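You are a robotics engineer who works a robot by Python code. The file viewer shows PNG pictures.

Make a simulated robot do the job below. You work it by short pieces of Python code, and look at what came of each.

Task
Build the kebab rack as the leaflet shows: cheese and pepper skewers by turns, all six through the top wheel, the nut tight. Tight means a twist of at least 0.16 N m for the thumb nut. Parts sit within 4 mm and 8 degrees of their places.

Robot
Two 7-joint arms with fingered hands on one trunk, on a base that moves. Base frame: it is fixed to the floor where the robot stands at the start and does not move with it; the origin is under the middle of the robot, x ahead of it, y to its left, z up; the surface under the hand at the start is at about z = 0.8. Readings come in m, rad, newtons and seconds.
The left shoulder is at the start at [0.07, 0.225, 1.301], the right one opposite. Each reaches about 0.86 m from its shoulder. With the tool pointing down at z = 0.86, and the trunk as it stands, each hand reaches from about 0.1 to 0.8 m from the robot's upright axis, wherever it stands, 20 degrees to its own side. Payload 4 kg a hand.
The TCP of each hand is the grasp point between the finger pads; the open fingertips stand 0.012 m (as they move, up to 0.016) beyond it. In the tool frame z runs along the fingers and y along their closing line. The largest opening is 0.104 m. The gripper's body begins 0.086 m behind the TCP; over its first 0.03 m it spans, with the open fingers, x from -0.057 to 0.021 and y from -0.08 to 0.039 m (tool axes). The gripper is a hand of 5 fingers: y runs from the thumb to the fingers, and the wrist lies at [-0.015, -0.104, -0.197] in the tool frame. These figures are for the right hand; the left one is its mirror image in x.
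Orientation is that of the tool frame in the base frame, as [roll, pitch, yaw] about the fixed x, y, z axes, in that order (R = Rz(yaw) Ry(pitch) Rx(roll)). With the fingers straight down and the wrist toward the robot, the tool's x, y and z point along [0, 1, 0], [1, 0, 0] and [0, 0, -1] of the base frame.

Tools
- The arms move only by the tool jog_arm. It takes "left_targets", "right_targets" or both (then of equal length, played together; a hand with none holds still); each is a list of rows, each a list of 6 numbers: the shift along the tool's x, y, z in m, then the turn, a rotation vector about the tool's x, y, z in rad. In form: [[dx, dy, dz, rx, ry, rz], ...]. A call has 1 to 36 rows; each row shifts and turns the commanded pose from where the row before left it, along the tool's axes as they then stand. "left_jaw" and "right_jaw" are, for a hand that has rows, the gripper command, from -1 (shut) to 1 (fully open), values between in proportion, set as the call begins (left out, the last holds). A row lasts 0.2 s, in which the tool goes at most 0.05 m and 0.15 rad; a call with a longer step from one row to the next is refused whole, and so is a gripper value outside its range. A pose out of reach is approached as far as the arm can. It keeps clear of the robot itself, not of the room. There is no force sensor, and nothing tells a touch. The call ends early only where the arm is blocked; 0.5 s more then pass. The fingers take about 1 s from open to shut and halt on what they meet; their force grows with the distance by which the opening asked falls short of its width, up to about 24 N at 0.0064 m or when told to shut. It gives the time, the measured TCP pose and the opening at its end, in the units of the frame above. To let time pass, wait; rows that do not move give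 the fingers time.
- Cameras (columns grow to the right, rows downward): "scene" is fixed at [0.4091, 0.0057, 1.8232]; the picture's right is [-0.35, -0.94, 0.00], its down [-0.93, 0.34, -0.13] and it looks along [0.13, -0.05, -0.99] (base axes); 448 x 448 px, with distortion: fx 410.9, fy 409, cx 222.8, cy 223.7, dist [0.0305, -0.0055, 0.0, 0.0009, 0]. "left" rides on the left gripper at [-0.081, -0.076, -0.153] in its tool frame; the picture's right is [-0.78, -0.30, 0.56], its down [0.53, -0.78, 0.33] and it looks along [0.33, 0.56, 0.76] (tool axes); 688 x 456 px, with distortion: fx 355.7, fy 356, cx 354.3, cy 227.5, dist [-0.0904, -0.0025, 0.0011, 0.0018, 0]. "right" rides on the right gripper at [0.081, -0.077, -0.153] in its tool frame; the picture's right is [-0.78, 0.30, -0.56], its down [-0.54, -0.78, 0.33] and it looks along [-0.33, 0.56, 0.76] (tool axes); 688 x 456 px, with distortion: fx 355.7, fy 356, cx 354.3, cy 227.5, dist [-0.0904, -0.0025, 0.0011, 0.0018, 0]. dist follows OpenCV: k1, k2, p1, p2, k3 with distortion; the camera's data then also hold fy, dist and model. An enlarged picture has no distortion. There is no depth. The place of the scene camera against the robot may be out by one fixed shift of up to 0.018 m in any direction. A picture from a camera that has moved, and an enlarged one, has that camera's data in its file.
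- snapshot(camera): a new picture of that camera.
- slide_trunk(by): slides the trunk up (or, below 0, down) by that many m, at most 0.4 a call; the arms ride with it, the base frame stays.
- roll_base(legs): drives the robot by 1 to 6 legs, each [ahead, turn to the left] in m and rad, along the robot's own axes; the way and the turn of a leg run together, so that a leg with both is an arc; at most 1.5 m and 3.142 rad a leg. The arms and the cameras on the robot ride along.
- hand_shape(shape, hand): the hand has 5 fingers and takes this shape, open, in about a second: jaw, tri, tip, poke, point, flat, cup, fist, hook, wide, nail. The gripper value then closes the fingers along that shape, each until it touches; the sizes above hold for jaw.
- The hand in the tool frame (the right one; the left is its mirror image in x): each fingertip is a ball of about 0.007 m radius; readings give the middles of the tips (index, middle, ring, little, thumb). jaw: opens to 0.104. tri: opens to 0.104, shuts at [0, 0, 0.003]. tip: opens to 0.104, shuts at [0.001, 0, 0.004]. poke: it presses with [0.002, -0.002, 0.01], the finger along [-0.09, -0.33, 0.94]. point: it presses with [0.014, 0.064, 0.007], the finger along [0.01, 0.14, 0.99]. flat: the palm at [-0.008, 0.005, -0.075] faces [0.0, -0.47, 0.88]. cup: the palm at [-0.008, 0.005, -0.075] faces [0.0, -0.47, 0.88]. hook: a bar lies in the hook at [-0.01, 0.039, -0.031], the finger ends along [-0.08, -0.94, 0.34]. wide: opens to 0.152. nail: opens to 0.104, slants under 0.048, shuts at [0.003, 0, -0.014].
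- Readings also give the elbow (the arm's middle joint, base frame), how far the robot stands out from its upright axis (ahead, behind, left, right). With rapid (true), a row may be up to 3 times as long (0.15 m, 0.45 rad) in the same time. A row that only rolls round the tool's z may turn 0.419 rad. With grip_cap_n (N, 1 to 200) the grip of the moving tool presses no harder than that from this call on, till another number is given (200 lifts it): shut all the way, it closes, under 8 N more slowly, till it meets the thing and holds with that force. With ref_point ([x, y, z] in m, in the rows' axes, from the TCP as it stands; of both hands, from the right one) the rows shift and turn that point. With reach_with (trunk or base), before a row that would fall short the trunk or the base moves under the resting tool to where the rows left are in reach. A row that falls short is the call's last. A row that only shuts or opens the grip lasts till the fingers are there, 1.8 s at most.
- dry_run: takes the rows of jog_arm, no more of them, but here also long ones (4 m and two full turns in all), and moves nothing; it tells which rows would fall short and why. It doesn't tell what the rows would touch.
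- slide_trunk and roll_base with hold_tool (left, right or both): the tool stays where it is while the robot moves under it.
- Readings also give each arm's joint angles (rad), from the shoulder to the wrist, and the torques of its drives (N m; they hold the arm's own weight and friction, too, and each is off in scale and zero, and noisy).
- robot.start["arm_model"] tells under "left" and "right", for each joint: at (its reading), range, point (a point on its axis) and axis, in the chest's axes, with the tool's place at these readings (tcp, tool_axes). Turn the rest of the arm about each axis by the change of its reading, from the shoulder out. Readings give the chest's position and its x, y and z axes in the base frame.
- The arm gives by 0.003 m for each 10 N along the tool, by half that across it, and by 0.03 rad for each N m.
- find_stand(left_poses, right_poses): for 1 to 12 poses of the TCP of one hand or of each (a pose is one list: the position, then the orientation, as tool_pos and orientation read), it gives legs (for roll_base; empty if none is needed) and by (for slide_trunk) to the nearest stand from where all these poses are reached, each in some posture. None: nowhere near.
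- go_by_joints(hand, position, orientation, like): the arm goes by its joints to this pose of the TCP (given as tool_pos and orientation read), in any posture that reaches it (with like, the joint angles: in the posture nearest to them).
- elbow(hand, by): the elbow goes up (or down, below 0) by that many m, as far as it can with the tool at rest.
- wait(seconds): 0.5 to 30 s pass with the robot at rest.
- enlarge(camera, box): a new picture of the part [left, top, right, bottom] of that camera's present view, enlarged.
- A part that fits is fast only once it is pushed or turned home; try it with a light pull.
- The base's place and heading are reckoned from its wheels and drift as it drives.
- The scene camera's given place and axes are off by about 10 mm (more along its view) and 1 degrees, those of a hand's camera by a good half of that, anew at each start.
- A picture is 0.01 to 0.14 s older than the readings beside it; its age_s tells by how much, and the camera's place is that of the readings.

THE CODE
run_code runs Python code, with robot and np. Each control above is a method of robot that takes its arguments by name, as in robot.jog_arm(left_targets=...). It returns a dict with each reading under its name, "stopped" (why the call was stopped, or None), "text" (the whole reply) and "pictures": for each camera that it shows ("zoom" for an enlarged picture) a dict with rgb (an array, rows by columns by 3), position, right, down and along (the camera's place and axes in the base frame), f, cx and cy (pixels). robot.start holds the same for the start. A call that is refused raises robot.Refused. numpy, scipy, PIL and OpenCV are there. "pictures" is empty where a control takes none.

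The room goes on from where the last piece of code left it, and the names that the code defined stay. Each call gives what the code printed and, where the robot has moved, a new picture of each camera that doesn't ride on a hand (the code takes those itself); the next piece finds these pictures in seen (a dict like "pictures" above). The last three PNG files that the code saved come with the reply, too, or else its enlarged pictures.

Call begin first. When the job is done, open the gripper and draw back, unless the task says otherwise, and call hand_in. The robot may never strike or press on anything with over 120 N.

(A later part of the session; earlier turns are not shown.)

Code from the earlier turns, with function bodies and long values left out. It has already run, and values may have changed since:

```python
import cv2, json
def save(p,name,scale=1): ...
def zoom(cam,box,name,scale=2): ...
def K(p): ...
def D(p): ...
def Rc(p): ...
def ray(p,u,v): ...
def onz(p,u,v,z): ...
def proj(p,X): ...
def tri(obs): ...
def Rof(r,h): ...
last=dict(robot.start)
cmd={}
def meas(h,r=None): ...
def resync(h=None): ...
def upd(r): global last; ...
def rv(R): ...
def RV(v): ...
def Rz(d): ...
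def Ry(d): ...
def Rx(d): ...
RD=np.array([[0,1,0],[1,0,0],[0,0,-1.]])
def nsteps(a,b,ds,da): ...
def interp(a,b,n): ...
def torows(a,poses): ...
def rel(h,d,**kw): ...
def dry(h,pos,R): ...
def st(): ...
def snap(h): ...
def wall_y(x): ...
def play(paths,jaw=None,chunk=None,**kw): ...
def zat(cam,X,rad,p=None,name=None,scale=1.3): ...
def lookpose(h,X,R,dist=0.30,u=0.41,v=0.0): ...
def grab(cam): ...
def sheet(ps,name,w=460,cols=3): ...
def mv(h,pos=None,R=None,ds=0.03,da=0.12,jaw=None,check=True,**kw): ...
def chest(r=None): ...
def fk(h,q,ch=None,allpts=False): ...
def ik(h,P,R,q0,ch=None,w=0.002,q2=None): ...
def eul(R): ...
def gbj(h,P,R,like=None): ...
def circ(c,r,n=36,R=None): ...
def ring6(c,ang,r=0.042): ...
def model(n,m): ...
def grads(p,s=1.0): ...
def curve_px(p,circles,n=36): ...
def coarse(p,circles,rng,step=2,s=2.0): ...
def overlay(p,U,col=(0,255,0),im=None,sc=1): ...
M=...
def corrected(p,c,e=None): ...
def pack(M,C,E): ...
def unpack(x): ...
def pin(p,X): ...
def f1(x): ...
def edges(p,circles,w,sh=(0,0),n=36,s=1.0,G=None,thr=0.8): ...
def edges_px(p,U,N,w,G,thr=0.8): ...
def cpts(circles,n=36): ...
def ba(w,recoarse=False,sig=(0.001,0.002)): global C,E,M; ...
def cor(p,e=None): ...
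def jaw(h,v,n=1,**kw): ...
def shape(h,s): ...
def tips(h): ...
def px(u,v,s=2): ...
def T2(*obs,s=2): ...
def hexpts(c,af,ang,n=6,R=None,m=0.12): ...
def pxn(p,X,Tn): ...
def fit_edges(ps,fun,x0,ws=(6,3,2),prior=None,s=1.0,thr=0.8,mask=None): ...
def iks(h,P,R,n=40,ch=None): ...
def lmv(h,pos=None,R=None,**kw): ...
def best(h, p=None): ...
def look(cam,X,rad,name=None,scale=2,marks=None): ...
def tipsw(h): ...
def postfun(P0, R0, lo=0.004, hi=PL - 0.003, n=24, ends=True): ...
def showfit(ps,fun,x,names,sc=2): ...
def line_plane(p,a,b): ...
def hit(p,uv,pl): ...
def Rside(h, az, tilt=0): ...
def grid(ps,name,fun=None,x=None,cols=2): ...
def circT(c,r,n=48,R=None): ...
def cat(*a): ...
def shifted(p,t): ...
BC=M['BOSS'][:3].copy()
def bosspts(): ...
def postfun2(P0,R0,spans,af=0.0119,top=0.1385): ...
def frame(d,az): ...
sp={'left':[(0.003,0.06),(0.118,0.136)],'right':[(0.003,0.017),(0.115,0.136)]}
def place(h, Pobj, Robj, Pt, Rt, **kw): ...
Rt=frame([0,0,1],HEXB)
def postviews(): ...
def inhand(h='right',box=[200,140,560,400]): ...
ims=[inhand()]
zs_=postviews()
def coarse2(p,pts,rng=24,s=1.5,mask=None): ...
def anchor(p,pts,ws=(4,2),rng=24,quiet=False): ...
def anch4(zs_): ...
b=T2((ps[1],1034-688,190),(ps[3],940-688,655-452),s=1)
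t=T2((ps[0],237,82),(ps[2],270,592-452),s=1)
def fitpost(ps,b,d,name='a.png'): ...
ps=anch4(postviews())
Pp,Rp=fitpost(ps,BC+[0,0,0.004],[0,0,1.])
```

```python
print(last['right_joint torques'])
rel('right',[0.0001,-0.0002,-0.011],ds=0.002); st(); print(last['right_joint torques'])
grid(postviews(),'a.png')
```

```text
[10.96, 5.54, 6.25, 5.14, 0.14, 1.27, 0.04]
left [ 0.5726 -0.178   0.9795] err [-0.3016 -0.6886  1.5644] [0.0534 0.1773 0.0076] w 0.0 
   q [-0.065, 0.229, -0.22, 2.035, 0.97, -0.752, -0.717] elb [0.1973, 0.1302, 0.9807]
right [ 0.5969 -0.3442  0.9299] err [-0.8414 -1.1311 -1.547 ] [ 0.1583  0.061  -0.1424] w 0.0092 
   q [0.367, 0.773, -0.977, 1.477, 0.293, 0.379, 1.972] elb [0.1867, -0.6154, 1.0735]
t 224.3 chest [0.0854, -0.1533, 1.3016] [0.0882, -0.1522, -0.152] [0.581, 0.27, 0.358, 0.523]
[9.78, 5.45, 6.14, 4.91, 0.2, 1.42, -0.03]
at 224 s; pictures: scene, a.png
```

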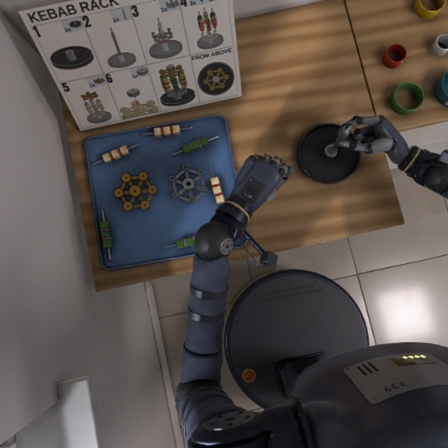

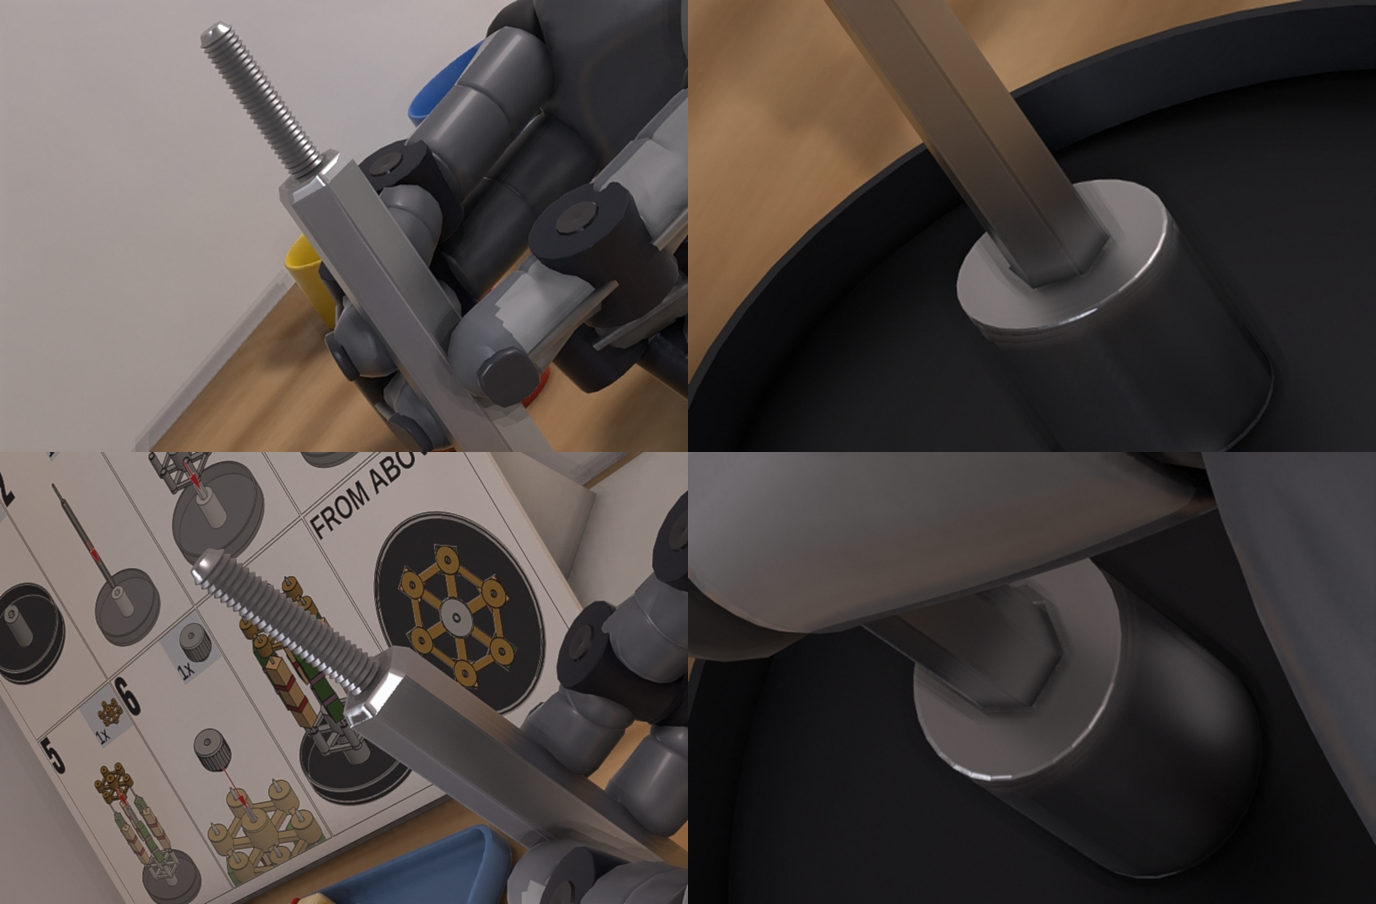

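```python
def zon(p,u,v,xy):
    o,d=ray(p,u,v); t=((np.array(xy[:2])-o[:2])@d[:2])/(d[:2]@d[:2]); return o+t*d
q0=look('left',BC+[0,0,0.145],0.035); u0=proj(q0,BC+[0,0,0.160])[0].astype(int)
tm=q0['rgb'][u0[1]-35:u0[1]+35,u0[0]-35:u0[0]+35]
def track(q,tm):
    r=cv2.matchTemplate(np.asarray(q['rgb']),np.ascontiguousarray(tm),cv2.TM_CCOEFF_NORMED); _,mx,_,l=cv2.minMaxLoc(r); return np.array(l)+np.array(tm.shape[1::-1])//2,mx
zprev=zon(q0,*u0,BC)[2]
for i in range(9):
    rel('right',[0,0,-0.0035],ds=0.002); q=look('left',BC+[0,0,0.145],0.035); u_,mx=track(q,tm); zz=zon(q,*u_,BC)[2]
    print(cmd['right'][0][2].round(4),meas('right')[0],round(zz,4),round(mx,2),last['right_joint torques'],last['right_width'])
    tm=q['rgb'][u_[1]-35:u_[1]+35,u_[0]-35:u_[0]+35]
    if zprev-zz<0.001: break
    zprev=zz
grid([q,look('left',BC+[0,0,0.012],0.03)],'a.png')
```

```text
0.9279 [ 0.5981 -0.3429  0.9282] 0.9966 0.99 [10.24, 5.41, 5.64, 4.56, 0.14, 1.41, -0.02] 0.0092
0.9244 [ 0.5988 -0.3425  0.9244] 0.993 0.99 [10.27, 5.3, 6.19, 5.13, 0.15, 1.29, -0.01] 0.0092
0.9209 [ 0.5979 -0.3438  0.9209] 0.9899 0.98 [10.04, 5.19, 6.27, 5.56, 0.26, 1.45, -0.04] 0.0092
0.9174 [ 0.5988 -0.3437  0.9177] 0.9859 0.99 [10.68, 5.33, 6.03, 4.86, 0.18, 1.4, 0.02] 0.0092
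0.9139 [ 0.598  -0.3429  0.9154] 0.9829 0.99 [10.69, 5.52, 5.42, 4.87, 0.15, 1.44, -0.01] 0.0092
0.9104 [ 0.599  -0.3426  0.9094] 0.9788 0.98 [10.7, 5.44, 5.46, 4.86, 0.18, 1.44, 0.06] 0.0092
0.9069 [ 0.5988 -0.3434  0.9061] 0.9753 0.99 [9.52, 5.2, 6.31, 4.65, 0.21, 1.28, -0.03] 0.0092
0.9034 [ 0.598  -0.3416  0.9054] 0.9753 0.99 [7.65, 5.6, 4.5, 3.59, -0.13, 0.61, -0.07] 0.0093
at 230 s; pictures: scene, a.png
```

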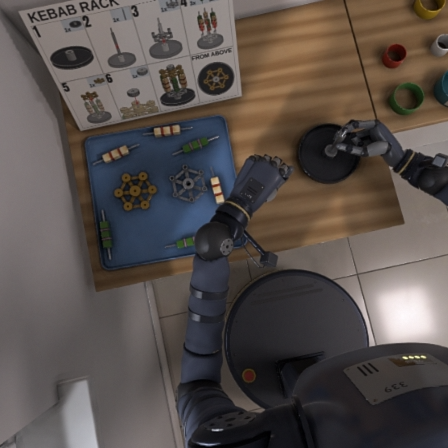

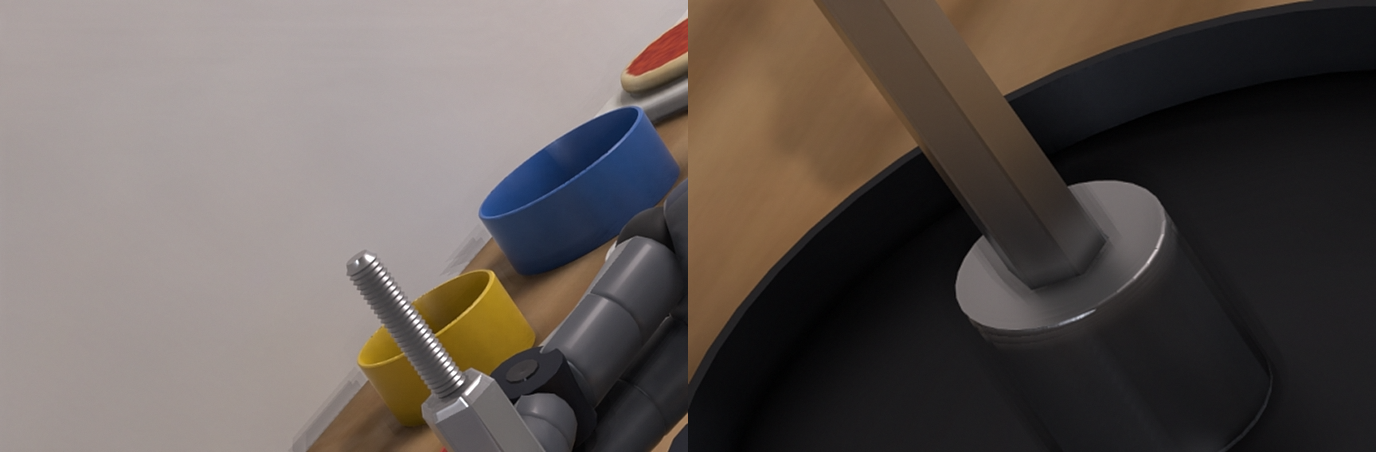

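```python
rel('right',[0,0,-0.004],ds=0.002); q=look('left',BC+[0,0,0.145],0.035); u_,mx=track(q,tm); print(zon(q,*u_,BC)[2],mx,last['right_joint torques'],meas('right')[0])
rel('right',[0,0,0.005],ds=0.002)
jaw('right',-0.2,grip_cap_n=200)
print(mv('right',cmd['right'][0]-cmd['right'][1][:,2]*0.06+[0,0,0.01],ds=0.015))
print(mv('right',[0.52,-0.46,0.97],Rz(40)@RD@Rx(-35)))
ql=look('left',BC+[0,0,0.07],0.09,'a.png'); qr=look('right',BC+[0,0,0.07],0.09,'b.png'); st()
```

```text
0.9747636634092288 0.9866395592689514 [5.9, 6.47, 2.65, 2.42, -0.51, -0.33, -0.29] [ 0.5981 -0.3424  0.9038]
True
True
left [ 0.572  -0.1781  0.9781] err [-0.9016 -0.7886  0.1644] [-0.0261  0.1914 -0.1643] w 0.0 
   q [-0.066, 0.229, -0.22, 2.037, 0.97, -0.752, -0.716] elb [0.1971, 0.1296, 0.9791]
right [ 0.5194 -0.4585  0.9712] err [-0.6  1.5  1.2] [ 0.197  -0.4127  0.0619] w 0.0421 
   q [0.237, 1.286, -0.799, 1.904, -0.18, 0.265, 1.178] elb [0.1134, -0.7018, 1.2031]
t 238.4 chest [0.0854, -0.1529, 1.3008] [0.0882, -0.1522, -0.152] [0.515, 0.27, 0.358, 0.611]
at 238 s; pictures: scene, a.png, b.png
```

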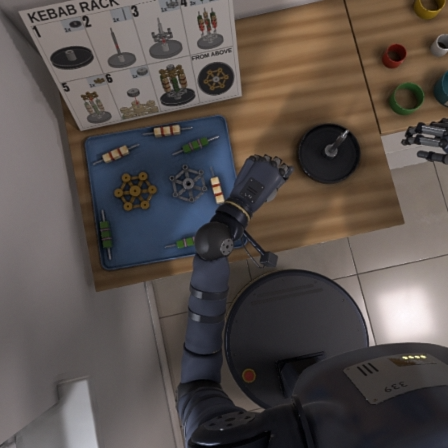

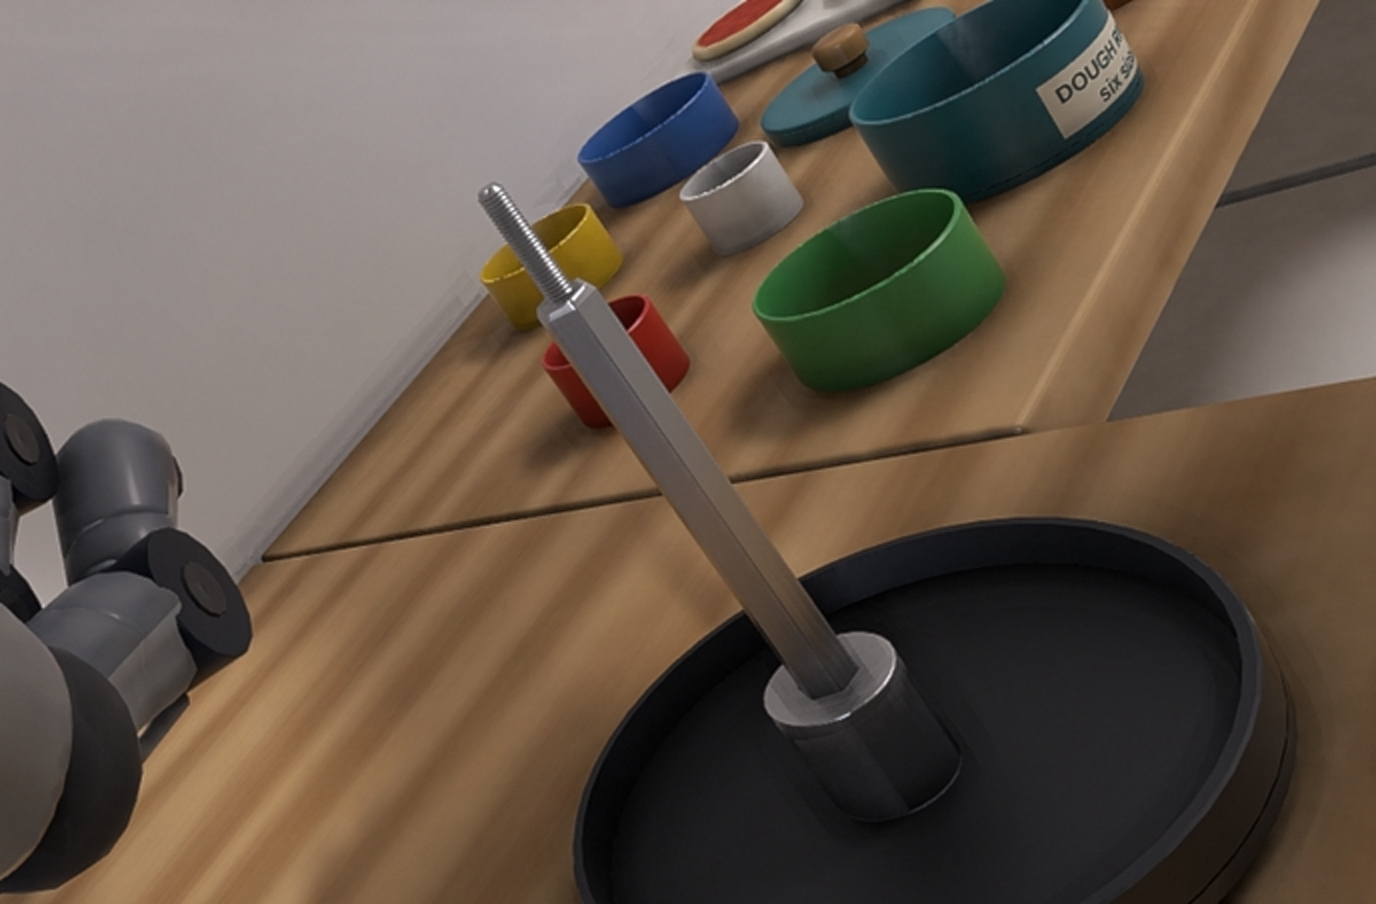

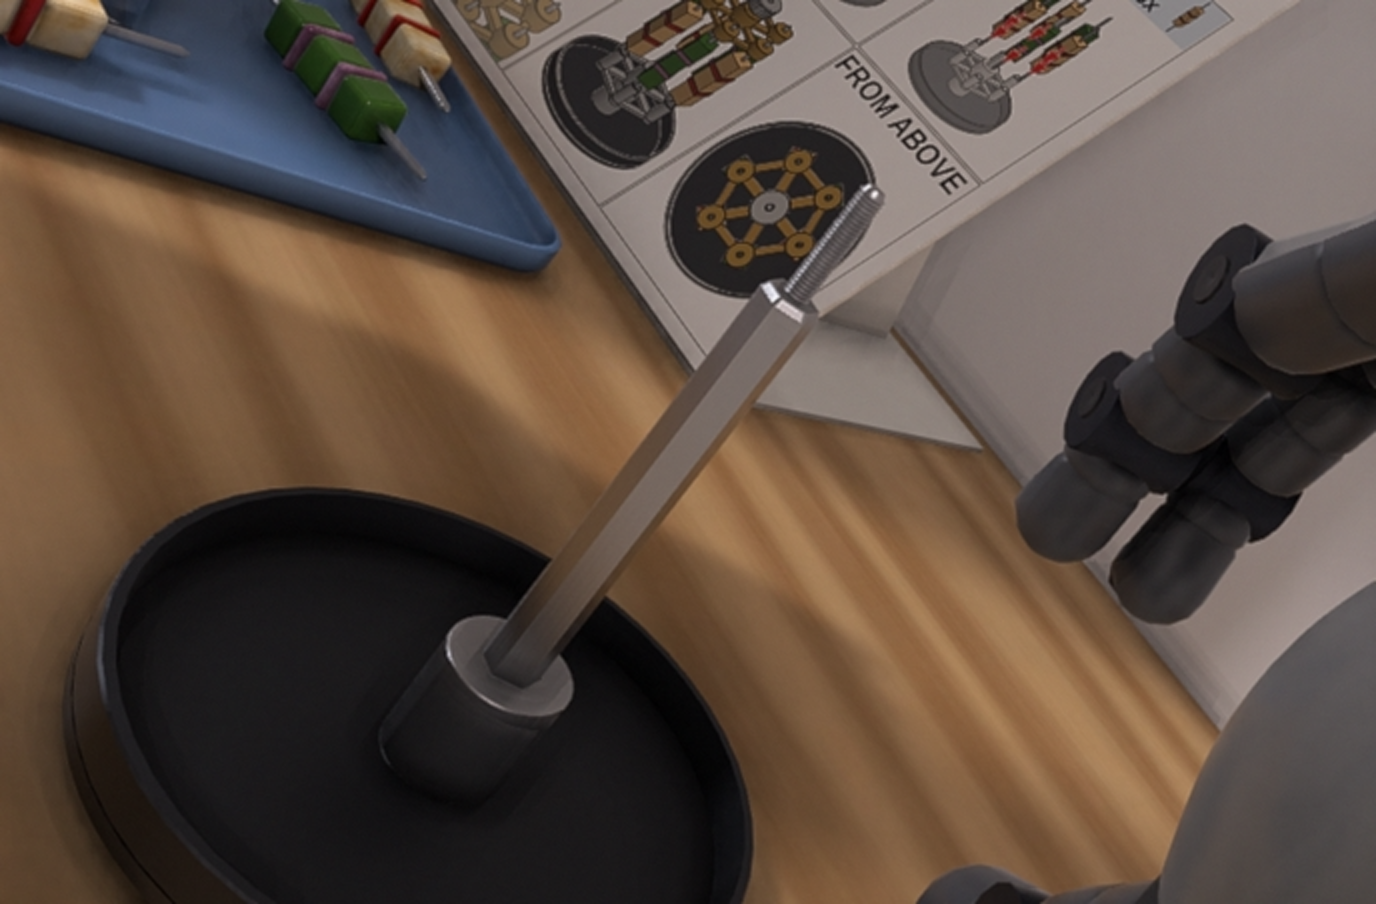

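```python
print(T2((ql,491,188),(qr,871,190)))
print(lmv('left',[0.62,-0.05,1.04],Rz(-40)@RD@Rx(-20))); print(lmv('left',[0.70,0.10,1.08],Rz(-35)@RD@Rx(-5)))
shape('right','tip'); jaw('right',-0.27,grip_cap_n=200); print(last['right_width'],tips('right')[[0,4]])
GC=M['GW'][:3].copy(); GA=np.degrees(M['GW'][3]); HUBZ=0.8273
Rg=Rside('right',GA+120,60); Cg=np.array([GC[0],GC[1],0.8195]); Pg=Cg-Rg@np.array([0.0005,0,0.0033])
print(dry('right',Pg,Rg))
print(mv('right',[0.50,-0.44,1.06],Rz(30)@RD@Rx(-20))); print(mv('right',[0.55,-0.18,1.06],Rg)); st()
print(dry('right',Pg,Rg))
```

```text
(array([ 0.5971, -0.3383,  0.9762]), array([0.4, 0.4]))
True
ELBOW GUARD [0.3434, 0.2064, 1.0475]
elbow lowered [0.3434, 0.2064, 1.0475] -> [0.3495, 0.1625, 1.0312]
True
0.0329 [[ 0.0003  0.0242  0.0039]
 [ 0.     -0.0232  0.0032]]
every row is in reach
right fingertips at the last pose, as now bent (base frame): [[0.667, 0.023, 0.819], [0.653, -0.018, 0.859], [0.657, -0.037, 0.859], [0.661, -0.049, 0.859], [0.622, 0.004, 0.82]]
True
True
left [0.7011 0.0987 1.0827] err [ 1.1 -1.3  2.7] [ 0.2098 -0.1    -0.1106] w 0.0 
   q [0.555, 0.459, 0.178, 1.756, 0.778, -1.712, -0.394] elb [0.3764, 0.1833, 1.0621]
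right [ 0.5504 -0.1809  1.0599] err [ 0.4 -0.9 -0.1] [-0.3189 -0.3742  0.0288] w 0.0358 
   q [1.349, 0.635, -1.557, 1.981, 1.11, -0.757, 1.107] elb [0.3627, -0.5978, 1.2385]
t 252.1 chest [0.087, -0.1516, 1.2997] [0.0882, -0.1522, -0.152] [0.615, 0.27, 0.454, 0.467]
every row is in reach
right fingertips at the last pose, as now bent (base frame): [[0.669, 0.023, 0.819], [0.654, -0.019, 0.859], [0.658, -0.037, 0.859], [0.661, -0.049, 0.858], [0.62, 0.003, 0.82]]
at 252 s; pictures: scene
```

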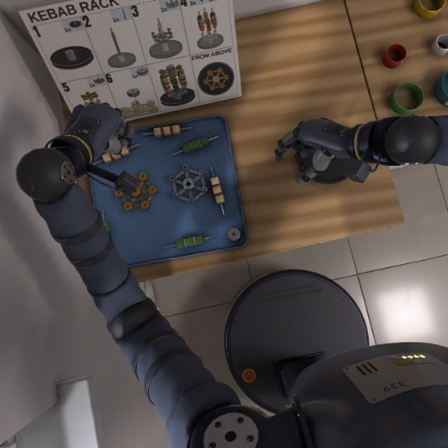

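```python
print(mv('right',Pg+[0,0,0.12],Rg)); print(mv('right',Pg+[0,0,0.025],Rg,ds=0.02)); st()
def gwpts(c,ang,R=None,hub=True,cups=range(6)):
    R=np.eye(3) if R is None else R; L=[]
    for k in cups:
        cc=np.array(c)+R@(0.042*np.array([np.cos(ang+k*np.pi/3),np.sin(ang+k*np.pi/3),0]))
        L+=[circT(cc,0.0059,20,R),circT(cc,0.0042,16,R)]
    if hub:
        ch=np.array(c)+R@np.array([0,0,-0.0019]); L+=[circT(ch,0.0135,40,R),hexpts(ch,0.0126,ang,5,R)]
    return cat(*L)
qr=look('right',GC,0.05); ql=look('left',GC,0.05)
tr=anchor(qr,gwpts(GC,np.radians(GA)))
P,R=best('right'); tw=P+tips('right')[[0,4]]@R.T; print(tw.mean(0)+tr-GC)
grid([qr,ql],'a.png',lambda x,p:(np.vstack([gwpts(GC,np.radians(GA))[0],tw]),0),0)
```

```text
True
True
left [0.7    0.1002 1.0815] err [0.  0.2 1.5] [ 0.2098 -0.1    -0.1106] w 0.0 
   q [0.555, 0.459, 0.178, 1.758, 0.78, -1.712, -0.394] elb [0.3806, 0.1815, 1.0587]
right [0.6444 0.0112 0.8464] err [ 0.3868 -0.3662 -0.7079] [-0.2812 -0.4669  0.1438] w 0.0358 
   q [0.995, -0.176, -1.618, 0.791, 1.189, -0.421, 0.648] elb [0.399, -0.3489, 1.1236]
t 255.9 chest [0.0859, -0.1512, 1.2998] [0.0882, -0.1522, -0.152] [0.615, 0.27, 0.455, 0.308]
anchor right [-0.68 -0.58 -0.37] 2.72 (222, 0.4037280256135528, 0.8783783783783784)
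[ 0.0006 -0.0012  0.0133]
at 256 s; pictures: scene, a.png
```

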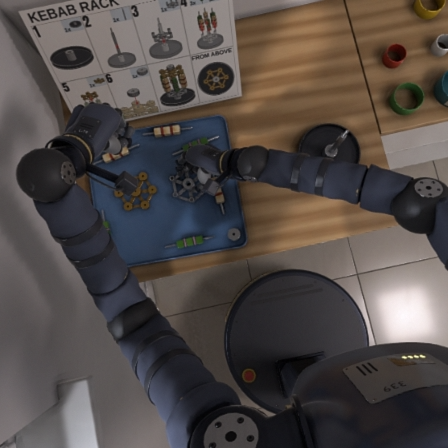

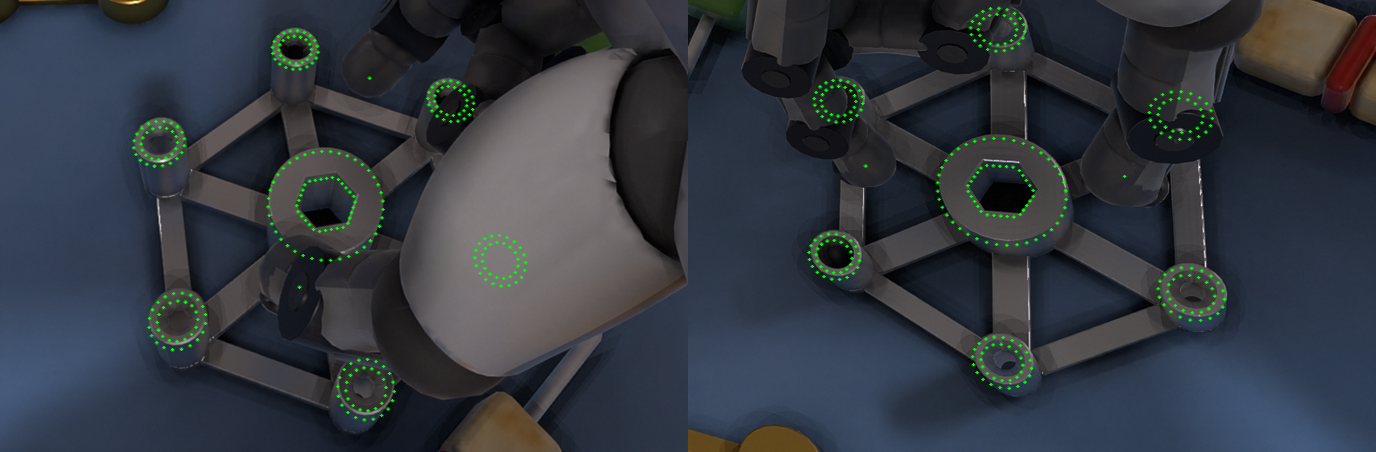

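```python
print(mv('right',Pg+[-0.0004,0.001,0.0005],Rg,ds=0.008)); print(meas('right')[0],last['right_joint torques'])
a_=look('left',GC,0.05)
jaw('right',-1,grip_cap_n=7); print(last['right_width'],tips('right')[[0,4]])
jaw('right',-1,n=2,grip_cap_n=10); print(last['right_width'],tips('right')[[0,4]])
b_=look('right',GC,0.05)
rel('right',[0,0,0.03],ds=0.006); print(last['right_width'],tips('right')[[0,4]],last['right_joint torques'])
grid([a_,b_,look('left',GC+[0,0,0.03],0.05),look('right',GC+[0,0,0.03],0.05)],'a.png')
```

```text
True
[0.6451 0.0132 0.8224] [15.21, -4.73, 4.35, 3.13, -0.05, 0.93, 0.04]
0.0251 [[-0.0005  0.0176  0.004 ]
 [ 0.0003 -0.0224  0.0026]]
0.023 [[ 0.0012  0.0166  0.0043]
 [-0.0001 -0.021   0.0035]]
0.0 [[ 0.0005  0.0074  0.0051]
 [ 0.0001 -0.0103  0.0032]] [14.81, -4.25, 4.68, 2.98, -0.02, 0.78, 0.02]
at 261 s; pictures: scene, a.png
```

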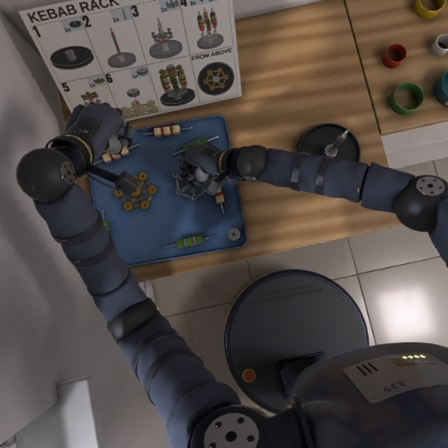

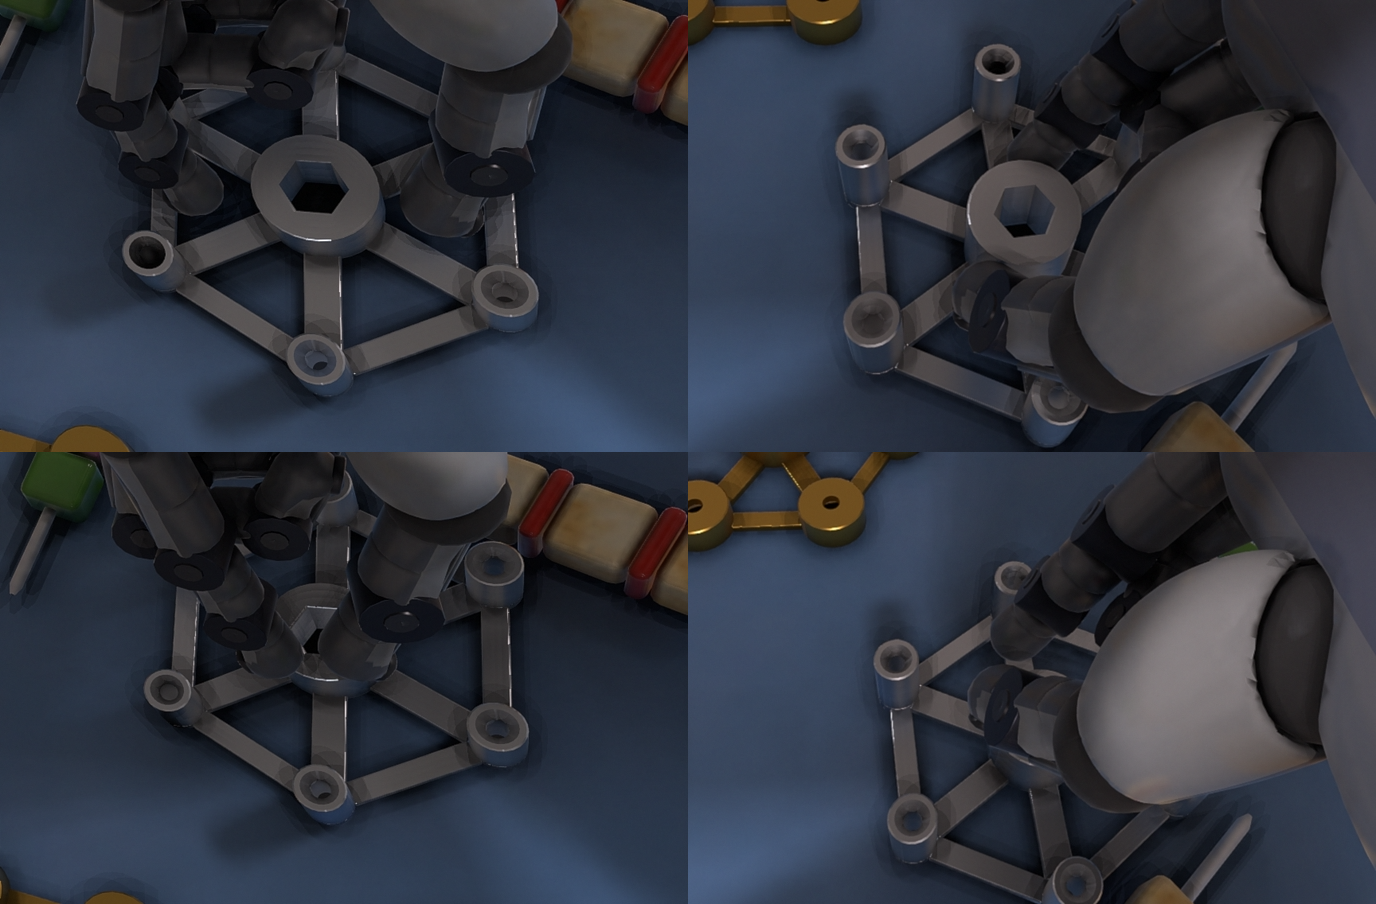

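```python
jaw('right',-0.2,grip_cap_n=200); rel('right',[0,-0.02,0.03])
def findgw(c,ang,cams=('left','right','scene'),name='a.png',rng=50):
    ps=[look(h,c,0.055 if h!='scene' else 0.09) for h in cams]; ps=[p for p in ps if p is not None]
    bestv=None
    for da in (-9,-6,-3,0,3,6,9):
        sh,sc=coarse2(ps[0],gwpts(c,ang+np.radians(da)),rng)
        if bestv is None or sc>bestv[0]: bestv=(sc,sh,da)
    c1=onz(ps[0],*(proj(ps[0],c)[0]+bestv[1]),c[2])
    fun=lambda x,p:gwpts([x[0],x[1],c[2]],x[2])
    x,q,_=fit_edges(ps[:1],fun,[c1[0],c1[1],ang+np.radians(bestv[2])],ws=(5,3,2))
    c1=np.array([x[0],x[1],c[2]]); ts=[anchor(p,gwpts(c1,x[2])) for p in ps]
    grid([shifted(p,t) for p,t in zip(ps,ts)],name,fun,x)
    return c1,x[2],ts
c1,a1,ts=findgw(GC,np.radians(GA)); print(c1-GC,np.degrees(a1)-GA)
```

```text
anchor left [ 0. -0.  0.] 3.03 (235, 0.36787084472841897, 0.9276595744680851)
anchor right [-0.8  -0.71 -0.42] 2.85 (215, 0.4658082258062314, 0.7813953488372093)
anchor scene [-0.3  -0.5  -0.08] 3.11 (250, 0.308760332987682, 0.928)
[ 0.004  -0.0101  0.    ] -1.5936045589884795
at 262 s; pictures: scene, a.png
```

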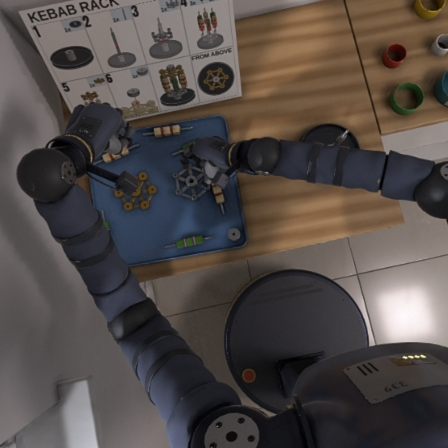

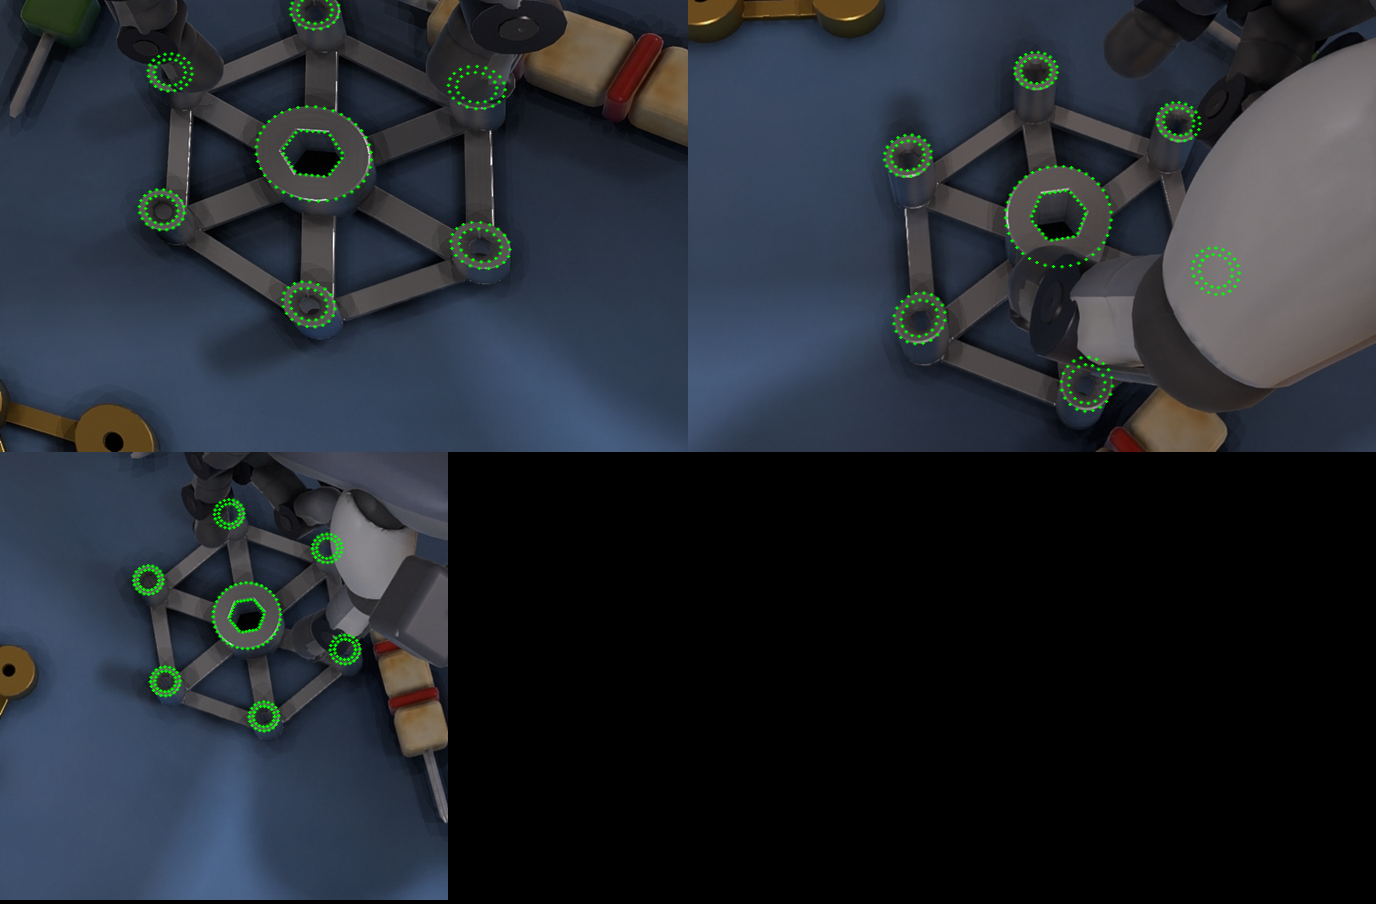

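```python
GC=c1+np.array([0.0004,0.0004,0]); GA=np.degrees(a1)
rel('right',[0,0,0.01]); shape('right','tri'); jaw('right',-0.38,grip_cap_n=200); print(last['right_width'],tips('right'))
P,R=best('right')
ql=look('left',P-R[:,2]*0.03,0.06,'a.png'); qr=look('right',P-R[:,2]*0.02,0.045,'b.png')
```

```text
0.0318 [[ 0.0088  0.0232  0.0035]
 [-0.0092  0.0233  0.0032]
 [-0.0244 -0.0064 -0.0559]
 [-0.0356 -0.0077 -0.0619]
 [ 0.0001 -0.0232  0.0027]]
at 266 s; pictures: scene, a.png, b.png
```

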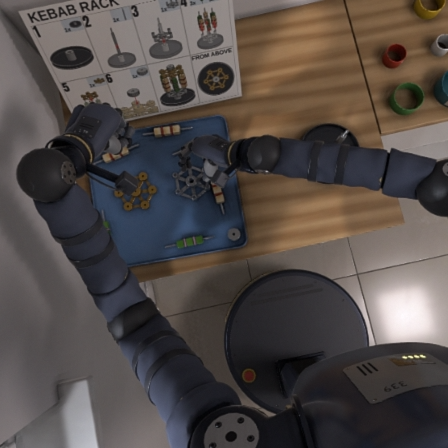

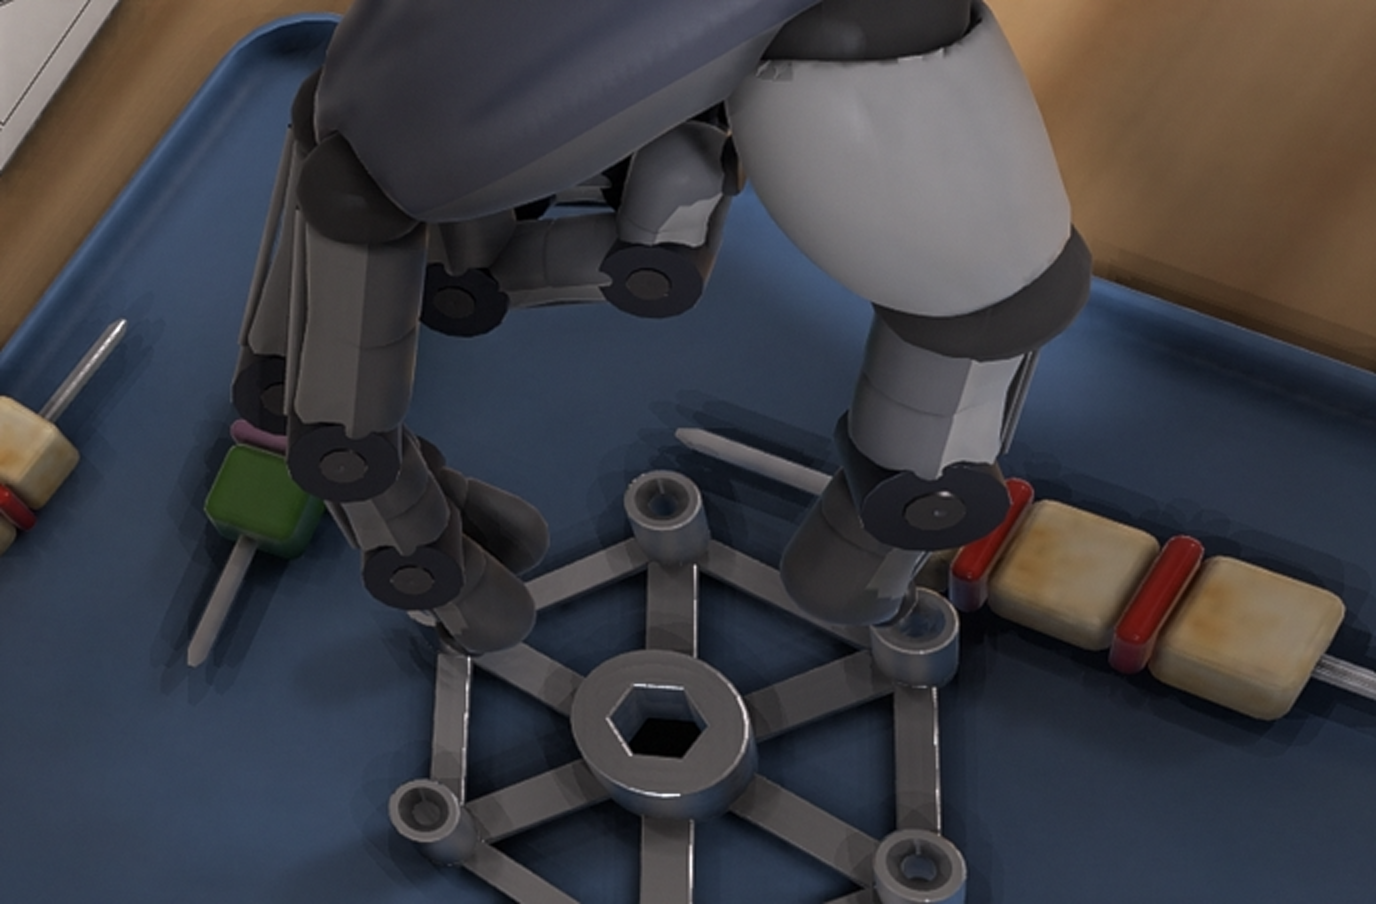

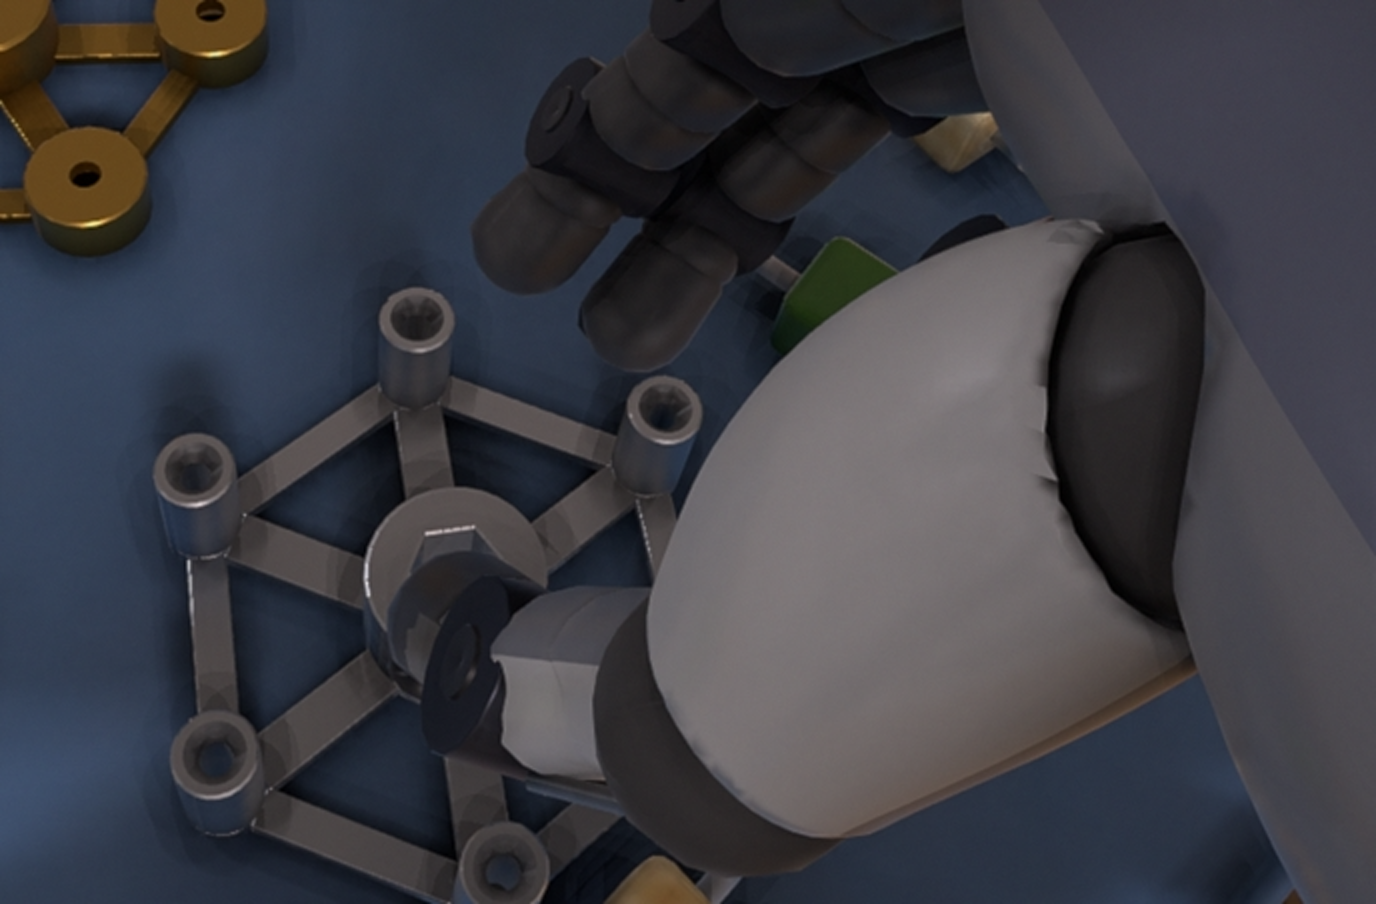

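```python
for n,a,b in (('idx DIP',(412,579),(558,108)),('thumb IP',(936,510),(462,660)),('idx tip',(487,608),(528,238))):
    X=T2((ql,*a),(qr,*b)); print(n,(R.T@(X[0]-P)*1000).round(1),X[1])
for n,uv,xt in (('idx PIP',(345,463),0.018),('ring DIP',(648,285),-0.016),('ring PIP',(453,302),-0.018),('palm apex',(735,100),0.012),('idx MCP',(360,190),0.012)):
    X=hit(ql,uv,(P+R[:,0]*xt,R[:,0])); print(n,(R.T@(X-P)*1000).round(1))
```

```text
idx DIP [ 19.1  29.3 -14. ] [0.57 0.57]
thumb IP [ 10.6 -34.5 -21.2] [0.75 0.75]
idx tip [10.9 21.3 -0.6] [0.53 0.53]
idx PIP [ 18.   35.3 -36. ]
ring DIP [-16.   -2.9 -42.2]
ring PIP [-18.   23.6 -39.7]
palm apex [ 12.  -16.7 -89.3]
idx MCP [ 12.   27.3 -81. ]
at 266 s; pictures: none, as the robot has not moved
```

```python
Rg=Rside('right',GA+127,70); Cg=np.array([GC[0],GC[1],0.8195]); Pg=Cg-Rg@np.array([0,0.002,0.0033])
print(mv('right',Pg+[0,0,0.03],Rg,ds=0.015)); 
qr=look('right',GC,0.05); tr=anchor(qr,gwpts(GC,np.radians(GA))); P,R=best('right'); e=P+tr-cmd['right'][0]; print(e)
print(mv('right',Pg-e*[.7,.7,0],Rg,ds=0.008)); print(meas('right')[0],last['right_joint torques'])
a_=look('left',GC,0.05)
jaw('right',-1,grip_cap_n=7); print(last['right_width'],tips('right')[[0,1,4]])
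jaw('right',-1,n=2,grip_cap_n=12); print(last['right_width'],tips('right')[[0,1,4]])
ims=[a_,look('left',GC,0.05),inhand(box=[230,180,470,400])]
rel('right',[0,0,0.006],ds=0.002); print(last['right_width'],tips('right')[[0,1,4]],last['right_joint torques']); ims.append(inhand(box=[230,180,470,400]))
for i in range(2):
    upd(robot.wait(seconds=2)); print(last['right_width'],tips('right')[[0,1,4]].ravel()); ims.append(inhand(box=[230,180,470,400]))
grid(ims,'a.png')
```

```text
True
anchor right [0.52 0.74 0.3 ] 2.68 (226, 0.4745232769905384, 0.7964601769911505)
[0.0023 0.0003 0.0011]
True
[0.6459 0.0016 0.8235] [15.24, -5.27, 4.72, 2.8, -0.14, 0.88, 0.0]
0.0218 [[ 0.0084  0.0169  0.0039]
 [-0.0081  0.0177  0.0043]
 [-0.0007 -0.018   0.0016]]
0.0205 [[ 0.0089  0.0162  0.0047]
 [-0.0091  0.0166  0.0032]
 [-0.0014 -0.0181  0.0025]]
0.0199 [[ 0.0089  0.0162  0.0047]
 [-0.0076  0.0167  0.0037]
 [-0.0014 -0.0181  0.0025]] [16.78, -6.14, 5.66, 2.57, 0.1, 1.06, 0.09]
0.0199 [ 0.0089  0.0162  0.0047 -0.0076  0.0167  0.0037  0.0006 -0.0178  0.0039]
0.0199 [ 0.0089  0.0162  0.0047 -0.0076  0.0167  0.0037  0.0006 -0.0178  0.0039]
at 275 s; pictures: scene, a.png
```

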